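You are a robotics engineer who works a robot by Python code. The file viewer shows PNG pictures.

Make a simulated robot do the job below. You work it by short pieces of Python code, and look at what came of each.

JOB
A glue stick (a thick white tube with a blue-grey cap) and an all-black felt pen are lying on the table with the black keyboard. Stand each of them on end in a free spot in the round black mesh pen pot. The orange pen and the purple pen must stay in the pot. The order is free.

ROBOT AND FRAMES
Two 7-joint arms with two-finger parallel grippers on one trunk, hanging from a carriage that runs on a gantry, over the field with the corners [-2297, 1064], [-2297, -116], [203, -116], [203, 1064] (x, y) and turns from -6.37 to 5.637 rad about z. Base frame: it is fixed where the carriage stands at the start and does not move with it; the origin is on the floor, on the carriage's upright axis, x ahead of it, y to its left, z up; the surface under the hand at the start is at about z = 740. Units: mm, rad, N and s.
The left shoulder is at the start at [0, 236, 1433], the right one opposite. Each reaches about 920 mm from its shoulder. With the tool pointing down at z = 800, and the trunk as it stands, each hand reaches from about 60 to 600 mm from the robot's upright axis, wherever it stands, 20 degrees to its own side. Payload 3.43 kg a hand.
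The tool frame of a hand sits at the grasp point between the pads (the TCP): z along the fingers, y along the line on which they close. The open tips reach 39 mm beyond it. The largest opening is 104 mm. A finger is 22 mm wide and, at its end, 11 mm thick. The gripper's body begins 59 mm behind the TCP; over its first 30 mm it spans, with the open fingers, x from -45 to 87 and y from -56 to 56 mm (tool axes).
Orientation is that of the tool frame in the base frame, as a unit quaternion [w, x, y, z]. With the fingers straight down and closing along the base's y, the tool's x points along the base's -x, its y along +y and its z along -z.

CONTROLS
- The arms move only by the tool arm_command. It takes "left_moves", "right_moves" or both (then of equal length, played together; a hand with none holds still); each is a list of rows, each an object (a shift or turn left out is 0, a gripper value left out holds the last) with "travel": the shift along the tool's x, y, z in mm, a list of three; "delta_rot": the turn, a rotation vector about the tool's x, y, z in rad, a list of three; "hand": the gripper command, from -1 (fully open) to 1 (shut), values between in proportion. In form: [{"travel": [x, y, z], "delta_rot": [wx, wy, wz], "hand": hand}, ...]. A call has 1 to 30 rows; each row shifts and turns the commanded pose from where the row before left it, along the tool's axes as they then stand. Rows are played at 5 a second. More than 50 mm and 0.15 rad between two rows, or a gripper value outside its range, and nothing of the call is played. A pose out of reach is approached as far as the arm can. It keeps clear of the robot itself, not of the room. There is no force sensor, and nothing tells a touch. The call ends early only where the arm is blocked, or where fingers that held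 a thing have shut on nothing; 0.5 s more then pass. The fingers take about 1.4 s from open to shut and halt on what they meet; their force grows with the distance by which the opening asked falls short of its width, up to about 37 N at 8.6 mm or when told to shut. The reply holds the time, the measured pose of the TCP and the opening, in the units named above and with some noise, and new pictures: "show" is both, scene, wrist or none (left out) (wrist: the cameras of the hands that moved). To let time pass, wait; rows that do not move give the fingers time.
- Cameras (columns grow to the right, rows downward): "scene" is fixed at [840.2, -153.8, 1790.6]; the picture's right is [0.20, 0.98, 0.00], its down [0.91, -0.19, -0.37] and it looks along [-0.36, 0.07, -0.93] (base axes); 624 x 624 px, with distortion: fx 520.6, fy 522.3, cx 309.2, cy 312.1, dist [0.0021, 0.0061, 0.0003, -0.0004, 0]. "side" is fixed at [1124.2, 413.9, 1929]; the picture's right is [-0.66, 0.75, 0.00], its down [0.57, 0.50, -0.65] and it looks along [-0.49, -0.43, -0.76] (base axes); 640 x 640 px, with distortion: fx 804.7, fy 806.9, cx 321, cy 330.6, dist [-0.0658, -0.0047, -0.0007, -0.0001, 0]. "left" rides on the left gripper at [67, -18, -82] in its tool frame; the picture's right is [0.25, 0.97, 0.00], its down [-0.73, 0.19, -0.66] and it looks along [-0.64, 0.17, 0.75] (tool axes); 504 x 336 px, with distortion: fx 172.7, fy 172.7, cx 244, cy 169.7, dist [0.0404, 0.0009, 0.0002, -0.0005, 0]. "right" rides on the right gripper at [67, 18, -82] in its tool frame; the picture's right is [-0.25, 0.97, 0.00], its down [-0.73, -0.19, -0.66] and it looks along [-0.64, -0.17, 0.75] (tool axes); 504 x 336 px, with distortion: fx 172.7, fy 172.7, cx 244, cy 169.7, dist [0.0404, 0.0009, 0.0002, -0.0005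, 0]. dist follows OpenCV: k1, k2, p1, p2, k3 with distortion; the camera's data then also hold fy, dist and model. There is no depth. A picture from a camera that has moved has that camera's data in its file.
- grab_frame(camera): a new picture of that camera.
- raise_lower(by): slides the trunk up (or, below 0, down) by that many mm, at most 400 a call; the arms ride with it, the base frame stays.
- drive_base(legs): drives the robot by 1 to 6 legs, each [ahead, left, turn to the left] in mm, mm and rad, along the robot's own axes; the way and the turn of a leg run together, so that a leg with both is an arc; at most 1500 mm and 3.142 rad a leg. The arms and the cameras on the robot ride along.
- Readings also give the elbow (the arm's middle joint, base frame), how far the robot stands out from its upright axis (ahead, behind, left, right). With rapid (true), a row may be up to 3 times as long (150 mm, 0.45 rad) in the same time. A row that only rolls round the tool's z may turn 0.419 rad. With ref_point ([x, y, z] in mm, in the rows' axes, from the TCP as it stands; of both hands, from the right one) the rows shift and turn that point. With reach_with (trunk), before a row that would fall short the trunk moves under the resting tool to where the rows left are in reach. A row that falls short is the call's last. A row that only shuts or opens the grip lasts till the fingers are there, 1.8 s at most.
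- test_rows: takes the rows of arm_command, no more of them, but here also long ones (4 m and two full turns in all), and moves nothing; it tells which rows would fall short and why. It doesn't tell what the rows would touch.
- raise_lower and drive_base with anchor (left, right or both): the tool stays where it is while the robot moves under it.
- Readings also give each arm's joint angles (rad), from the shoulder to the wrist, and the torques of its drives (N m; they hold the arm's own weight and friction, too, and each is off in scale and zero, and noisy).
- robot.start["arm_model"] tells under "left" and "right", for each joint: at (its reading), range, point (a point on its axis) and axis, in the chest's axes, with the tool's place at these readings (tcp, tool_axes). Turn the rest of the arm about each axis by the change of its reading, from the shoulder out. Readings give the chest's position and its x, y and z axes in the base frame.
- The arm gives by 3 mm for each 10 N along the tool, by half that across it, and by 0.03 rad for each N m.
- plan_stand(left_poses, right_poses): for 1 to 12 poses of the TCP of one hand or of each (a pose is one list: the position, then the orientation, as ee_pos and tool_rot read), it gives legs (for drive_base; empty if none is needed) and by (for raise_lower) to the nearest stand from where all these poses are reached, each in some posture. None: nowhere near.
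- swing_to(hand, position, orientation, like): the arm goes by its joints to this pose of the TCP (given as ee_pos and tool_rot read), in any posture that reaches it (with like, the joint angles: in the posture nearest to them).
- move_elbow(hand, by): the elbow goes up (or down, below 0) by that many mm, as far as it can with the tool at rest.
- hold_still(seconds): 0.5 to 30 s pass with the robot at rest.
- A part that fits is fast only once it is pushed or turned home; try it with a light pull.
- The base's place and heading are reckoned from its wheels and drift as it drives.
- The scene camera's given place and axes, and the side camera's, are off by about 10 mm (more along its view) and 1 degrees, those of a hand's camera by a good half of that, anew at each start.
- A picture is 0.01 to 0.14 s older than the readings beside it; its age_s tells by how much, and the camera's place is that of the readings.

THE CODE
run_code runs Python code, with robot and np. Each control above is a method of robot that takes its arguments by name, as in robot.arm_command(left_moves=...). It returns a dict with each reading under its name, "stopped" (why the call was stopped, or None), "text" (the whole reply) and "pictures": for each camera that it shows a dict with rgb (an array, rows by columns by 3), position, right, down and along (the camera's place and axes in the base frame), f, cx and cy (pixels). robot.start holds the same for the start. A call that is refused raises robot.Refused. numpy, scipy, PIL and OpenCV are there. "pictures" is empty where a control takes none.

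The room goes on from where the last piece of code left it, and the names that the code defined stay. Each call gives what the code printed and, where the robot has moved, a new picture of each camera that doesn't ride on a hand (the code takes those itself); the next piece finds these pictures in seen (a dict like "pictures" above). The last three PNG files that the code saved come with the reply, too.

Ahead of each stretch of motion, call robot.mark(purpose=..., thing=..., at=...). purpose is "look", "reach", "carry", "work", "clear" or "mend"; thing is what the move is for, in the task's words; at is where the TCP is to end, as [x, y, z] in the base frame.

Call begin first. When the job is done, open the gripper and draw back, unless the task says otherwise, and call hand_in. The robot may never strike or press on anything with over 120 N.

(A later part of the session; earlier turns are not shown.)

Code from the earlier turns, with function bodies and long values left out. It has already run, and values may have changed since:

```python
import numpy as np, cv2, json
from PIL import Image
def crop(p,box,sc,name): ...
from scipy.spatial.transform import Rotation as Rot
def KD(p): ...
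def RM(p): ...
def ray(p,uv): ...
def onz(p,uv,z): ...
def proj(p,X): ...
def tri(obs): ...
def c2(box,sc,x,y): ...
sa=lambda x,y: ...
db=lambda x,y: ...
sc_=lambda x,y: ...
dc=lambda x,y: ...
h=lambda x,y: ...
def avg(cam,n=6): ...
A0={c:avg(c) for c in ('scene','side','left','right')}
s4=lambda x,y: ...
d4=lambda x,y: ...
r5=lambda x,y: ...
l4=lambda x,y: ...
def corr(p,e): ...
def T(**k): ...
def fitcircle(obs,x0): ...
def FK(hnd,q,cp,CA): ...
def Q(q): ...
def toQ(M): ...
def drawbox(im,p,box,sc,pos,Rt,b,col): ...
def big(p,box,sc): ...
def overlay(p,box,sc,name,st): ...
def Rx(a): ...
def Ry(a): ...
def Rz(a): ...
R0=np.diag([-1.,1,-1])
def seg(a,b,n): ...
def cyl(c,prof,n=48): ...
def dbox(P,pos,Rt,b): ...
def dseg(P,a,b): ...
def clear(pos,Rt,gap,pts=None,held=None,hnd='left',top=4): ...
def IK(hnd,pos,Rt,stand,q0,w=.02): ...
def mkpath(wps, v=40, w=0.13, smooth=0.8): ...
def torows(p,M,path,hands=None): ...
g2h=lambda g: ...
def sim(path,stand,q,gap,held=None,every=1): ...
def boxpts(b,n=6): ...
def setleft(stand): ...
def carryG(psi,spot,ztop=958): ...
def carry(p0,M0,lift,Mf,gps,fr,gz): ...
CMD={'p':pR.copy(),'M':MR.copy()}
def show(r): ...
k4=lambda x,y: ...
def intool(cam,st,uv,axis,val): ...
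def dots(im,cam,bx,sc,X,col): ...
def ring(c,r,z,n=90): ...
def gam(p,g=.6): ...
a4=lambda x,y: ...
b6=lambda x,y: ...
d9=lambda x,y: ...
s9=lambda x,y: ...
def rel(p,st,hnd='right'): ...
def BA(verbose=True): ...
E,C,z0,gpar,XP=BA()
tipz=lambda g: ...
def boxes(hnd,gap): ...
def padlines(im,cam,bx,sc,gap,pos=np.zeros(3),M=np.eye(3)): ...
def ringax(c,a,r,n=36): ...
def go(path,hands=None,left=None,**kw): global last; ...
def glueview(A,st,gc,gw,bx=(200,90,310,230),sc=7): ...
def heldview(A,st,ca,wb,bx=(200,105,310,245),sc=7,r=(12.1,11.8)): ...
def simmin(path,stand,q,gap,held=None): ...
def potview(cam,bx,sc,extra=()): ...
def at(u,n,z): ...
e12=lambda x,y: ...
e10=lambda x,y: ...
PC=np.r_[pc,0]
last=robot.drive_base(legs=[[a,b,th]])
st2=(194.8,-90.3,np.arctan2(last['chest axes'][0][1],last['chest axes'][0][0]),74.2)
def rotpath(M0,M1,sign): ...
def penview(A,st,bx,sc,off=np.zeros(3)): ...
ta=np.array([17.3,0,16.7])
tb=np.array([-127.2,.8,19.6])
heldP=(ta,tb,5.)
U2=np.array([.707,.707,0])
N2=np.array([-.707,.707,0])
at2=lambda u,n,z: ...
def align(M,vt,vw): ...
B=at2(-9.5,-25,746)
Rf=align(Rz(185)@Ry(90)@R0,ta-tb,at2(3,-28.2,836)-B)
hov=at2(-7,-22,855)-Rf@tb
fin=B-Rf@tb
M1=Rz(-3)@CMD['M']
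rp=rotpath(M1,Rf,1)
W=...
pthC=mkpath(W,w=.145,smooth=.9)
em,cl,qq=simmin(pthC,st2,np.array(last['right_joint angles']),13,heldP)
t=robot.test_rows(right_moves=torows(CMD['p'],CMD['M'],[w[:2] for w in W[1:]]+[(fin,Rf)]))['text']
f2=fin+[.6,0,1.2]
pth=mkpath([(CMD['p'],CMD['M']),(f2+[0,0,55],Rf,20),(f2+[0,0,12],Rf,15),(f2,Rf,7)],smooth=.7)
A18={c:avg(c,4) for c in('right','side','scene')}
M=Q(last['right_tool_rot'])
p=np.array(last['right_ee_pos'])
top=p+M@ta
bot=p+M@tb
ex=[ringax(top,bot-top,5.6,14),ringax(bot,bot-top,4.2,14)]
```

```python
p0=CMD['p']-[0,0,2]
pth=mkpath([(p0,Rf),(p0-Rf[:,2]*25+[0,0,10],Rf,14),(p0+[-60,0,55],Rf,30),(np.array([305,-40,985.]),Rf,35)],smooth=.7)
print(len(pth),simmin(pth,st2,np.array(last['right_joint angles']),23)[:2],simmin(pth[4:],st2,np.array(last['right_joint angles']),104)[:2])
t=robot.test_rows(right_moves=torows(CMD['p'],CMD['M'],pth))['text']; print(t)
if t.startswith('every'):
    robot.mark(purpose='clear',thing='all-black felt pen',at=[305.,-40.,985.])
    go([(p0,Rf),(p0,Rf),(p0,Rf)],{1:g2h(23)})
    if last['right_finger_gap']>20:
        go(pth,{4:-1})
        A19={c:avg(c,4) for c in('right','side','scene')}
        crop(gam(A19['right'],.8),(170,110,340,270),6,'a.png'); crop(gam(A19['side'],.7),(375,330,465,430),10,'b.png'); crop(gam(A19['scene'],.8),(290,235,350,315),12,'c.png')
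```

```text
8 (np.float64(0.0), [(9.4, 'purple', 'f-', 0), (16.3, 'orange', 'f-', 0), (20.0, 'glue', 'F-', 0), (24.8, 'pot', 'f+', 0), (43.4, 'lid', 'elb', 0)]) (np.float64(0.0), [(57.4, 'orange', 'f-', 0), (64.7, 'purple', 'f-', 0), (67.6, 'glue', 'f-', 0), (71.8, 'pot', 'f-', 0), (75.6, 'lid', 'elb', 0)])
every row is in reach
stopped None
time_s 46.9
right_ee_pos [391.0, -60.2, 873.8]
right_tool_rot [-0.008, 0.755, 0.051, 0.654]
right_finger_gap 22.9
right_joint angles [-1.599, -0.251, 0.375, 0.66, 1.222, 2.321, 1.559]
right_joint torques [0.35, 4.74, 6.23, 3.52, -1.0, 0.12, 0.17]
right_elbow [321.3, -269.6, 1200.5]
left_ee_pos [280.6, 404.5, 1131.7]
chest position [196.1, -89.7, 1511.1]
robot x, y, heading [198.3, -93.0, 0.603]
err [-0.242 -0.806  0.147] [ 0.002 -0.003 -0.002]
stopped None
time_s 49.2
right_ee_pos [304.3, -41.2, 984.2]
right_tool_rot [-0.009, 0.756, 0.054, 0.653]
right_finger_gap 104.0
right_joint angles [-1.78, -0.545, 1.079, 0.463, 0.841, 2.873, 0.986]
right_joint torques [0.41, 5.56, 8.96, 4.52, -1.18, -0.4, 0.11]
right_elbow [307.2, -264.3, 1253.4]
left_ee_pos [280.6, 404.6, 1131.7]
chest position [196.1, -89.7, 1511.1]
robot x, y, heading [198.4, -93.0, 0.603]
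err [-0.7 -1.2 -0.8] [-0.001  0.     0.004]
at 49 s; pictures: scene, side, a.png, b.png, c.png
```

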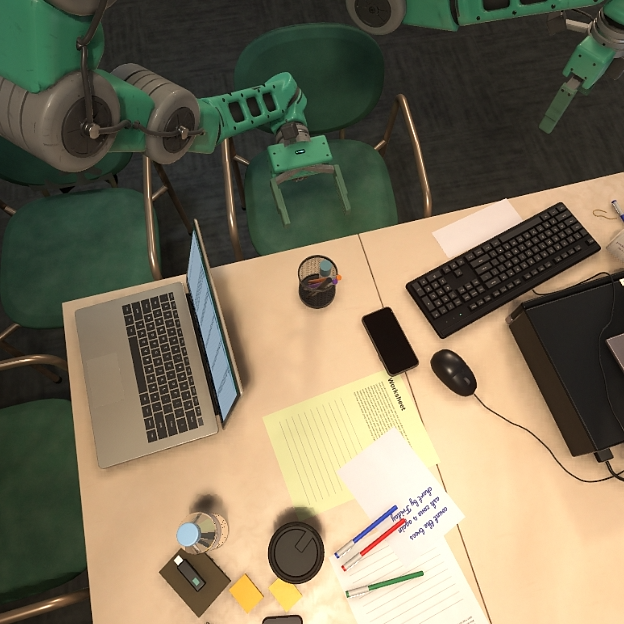

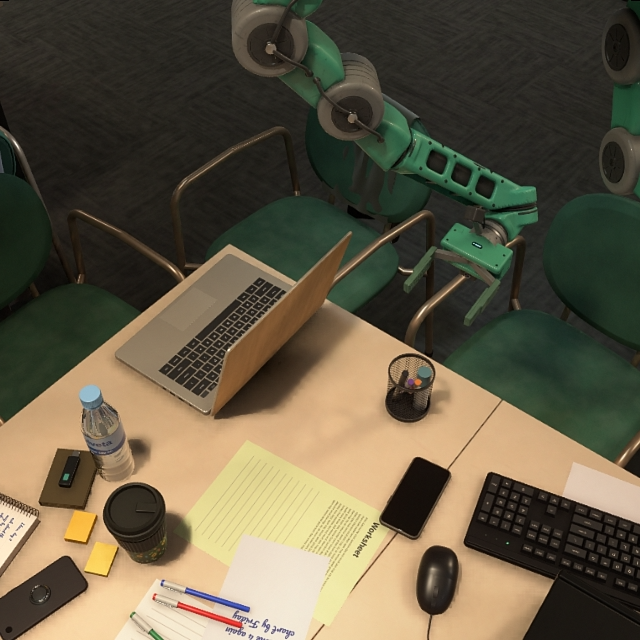

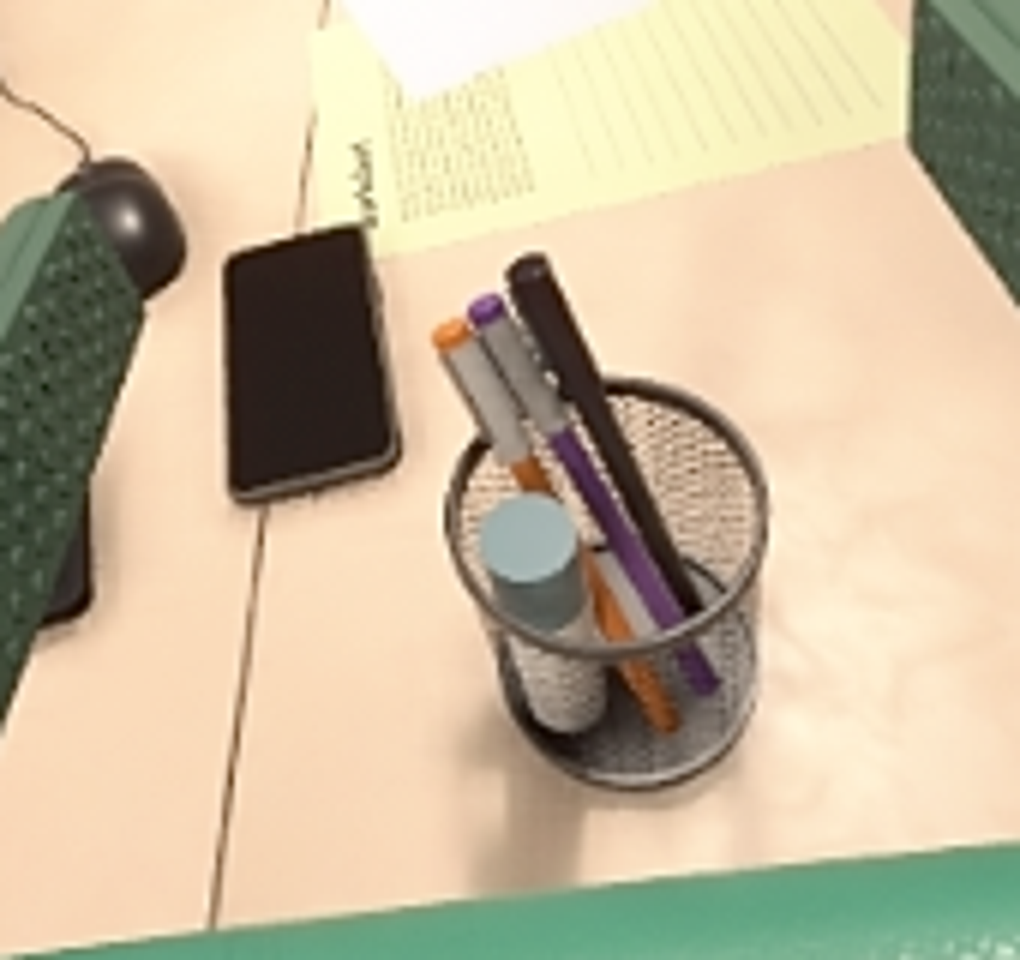

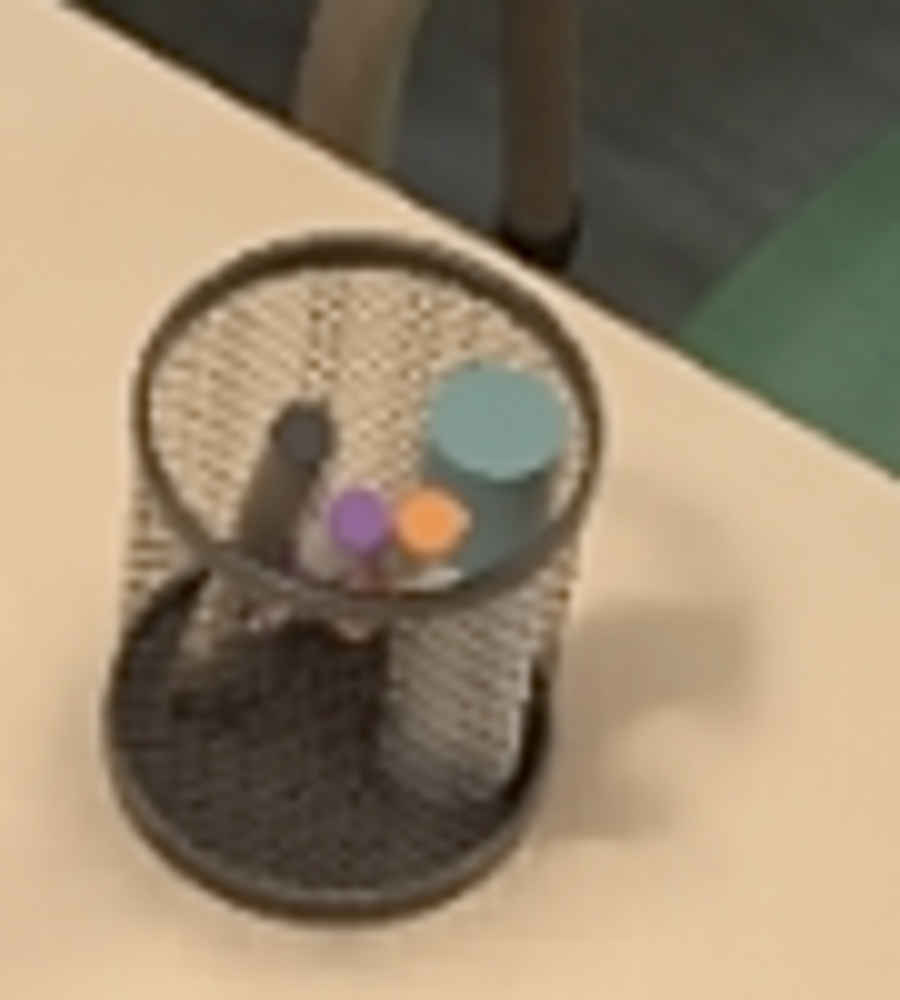

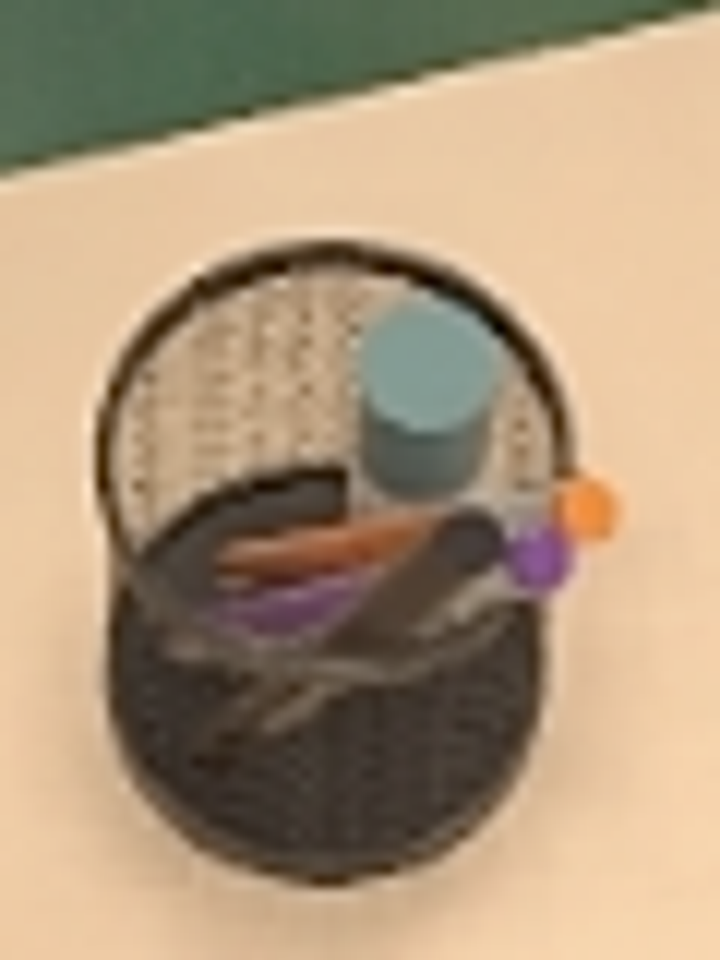

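```python
r19=corr(A19['right'],E['right'])
kt=tri([(C['scene'],e12(470,538)),(C['side'],e10(303,432)),(r19,b6(527,272))]); kb=onz(C['scene'],e12(210,760),746); print(kt,kb,np.linalg.norm(kt[0]-kb),np.degrees(np.arctan2(np.linalg.norm((kt[0]-kb)[:2]),(kt[0]-kb)[2])))
d=[np.clip(np.abs(A19[c]['rgb'].astype(int)-A0[c]['rgb'])*3,0,255).astype(np.uint8)[:624,:624] for c in('scene','side')]
Image.fromarray(np.hstack(d)).save('a.png')
```

```text
(array([420.397, -29.962, 881.146]), [0.2, 1.1, 1.0]) [393.276 -67.226 746.   ] 142.78894072833964 18.830846059862406
at 49 s; pictures: a.png
```

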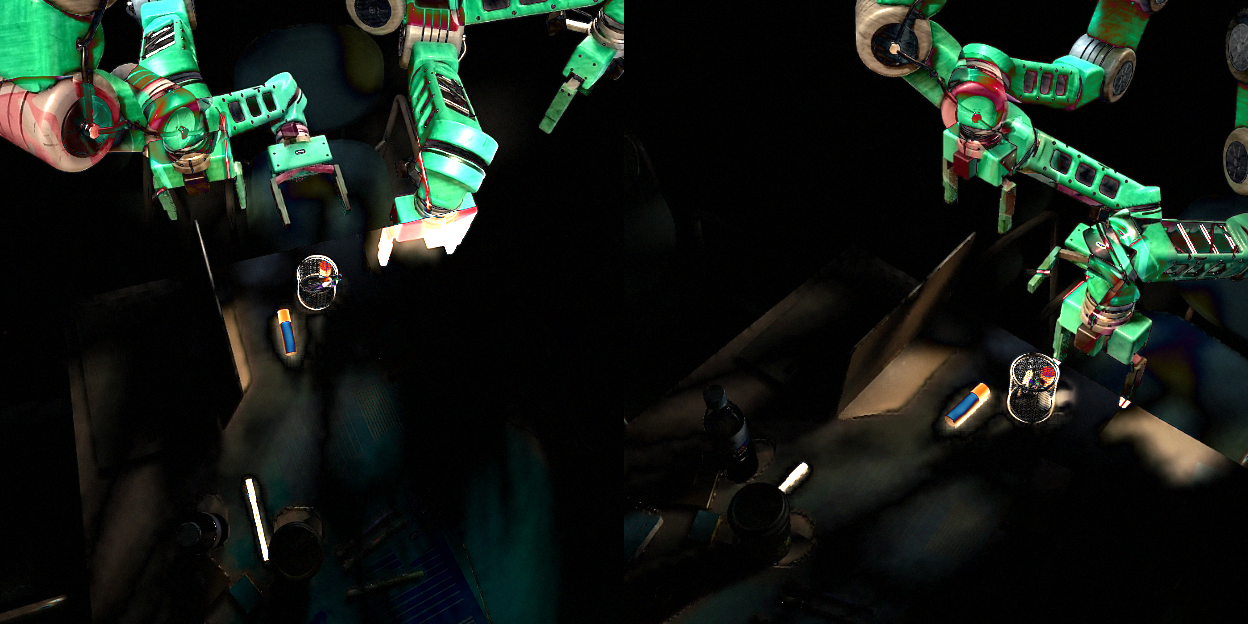

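Request:
hand_in()

```text
Handed in.
```

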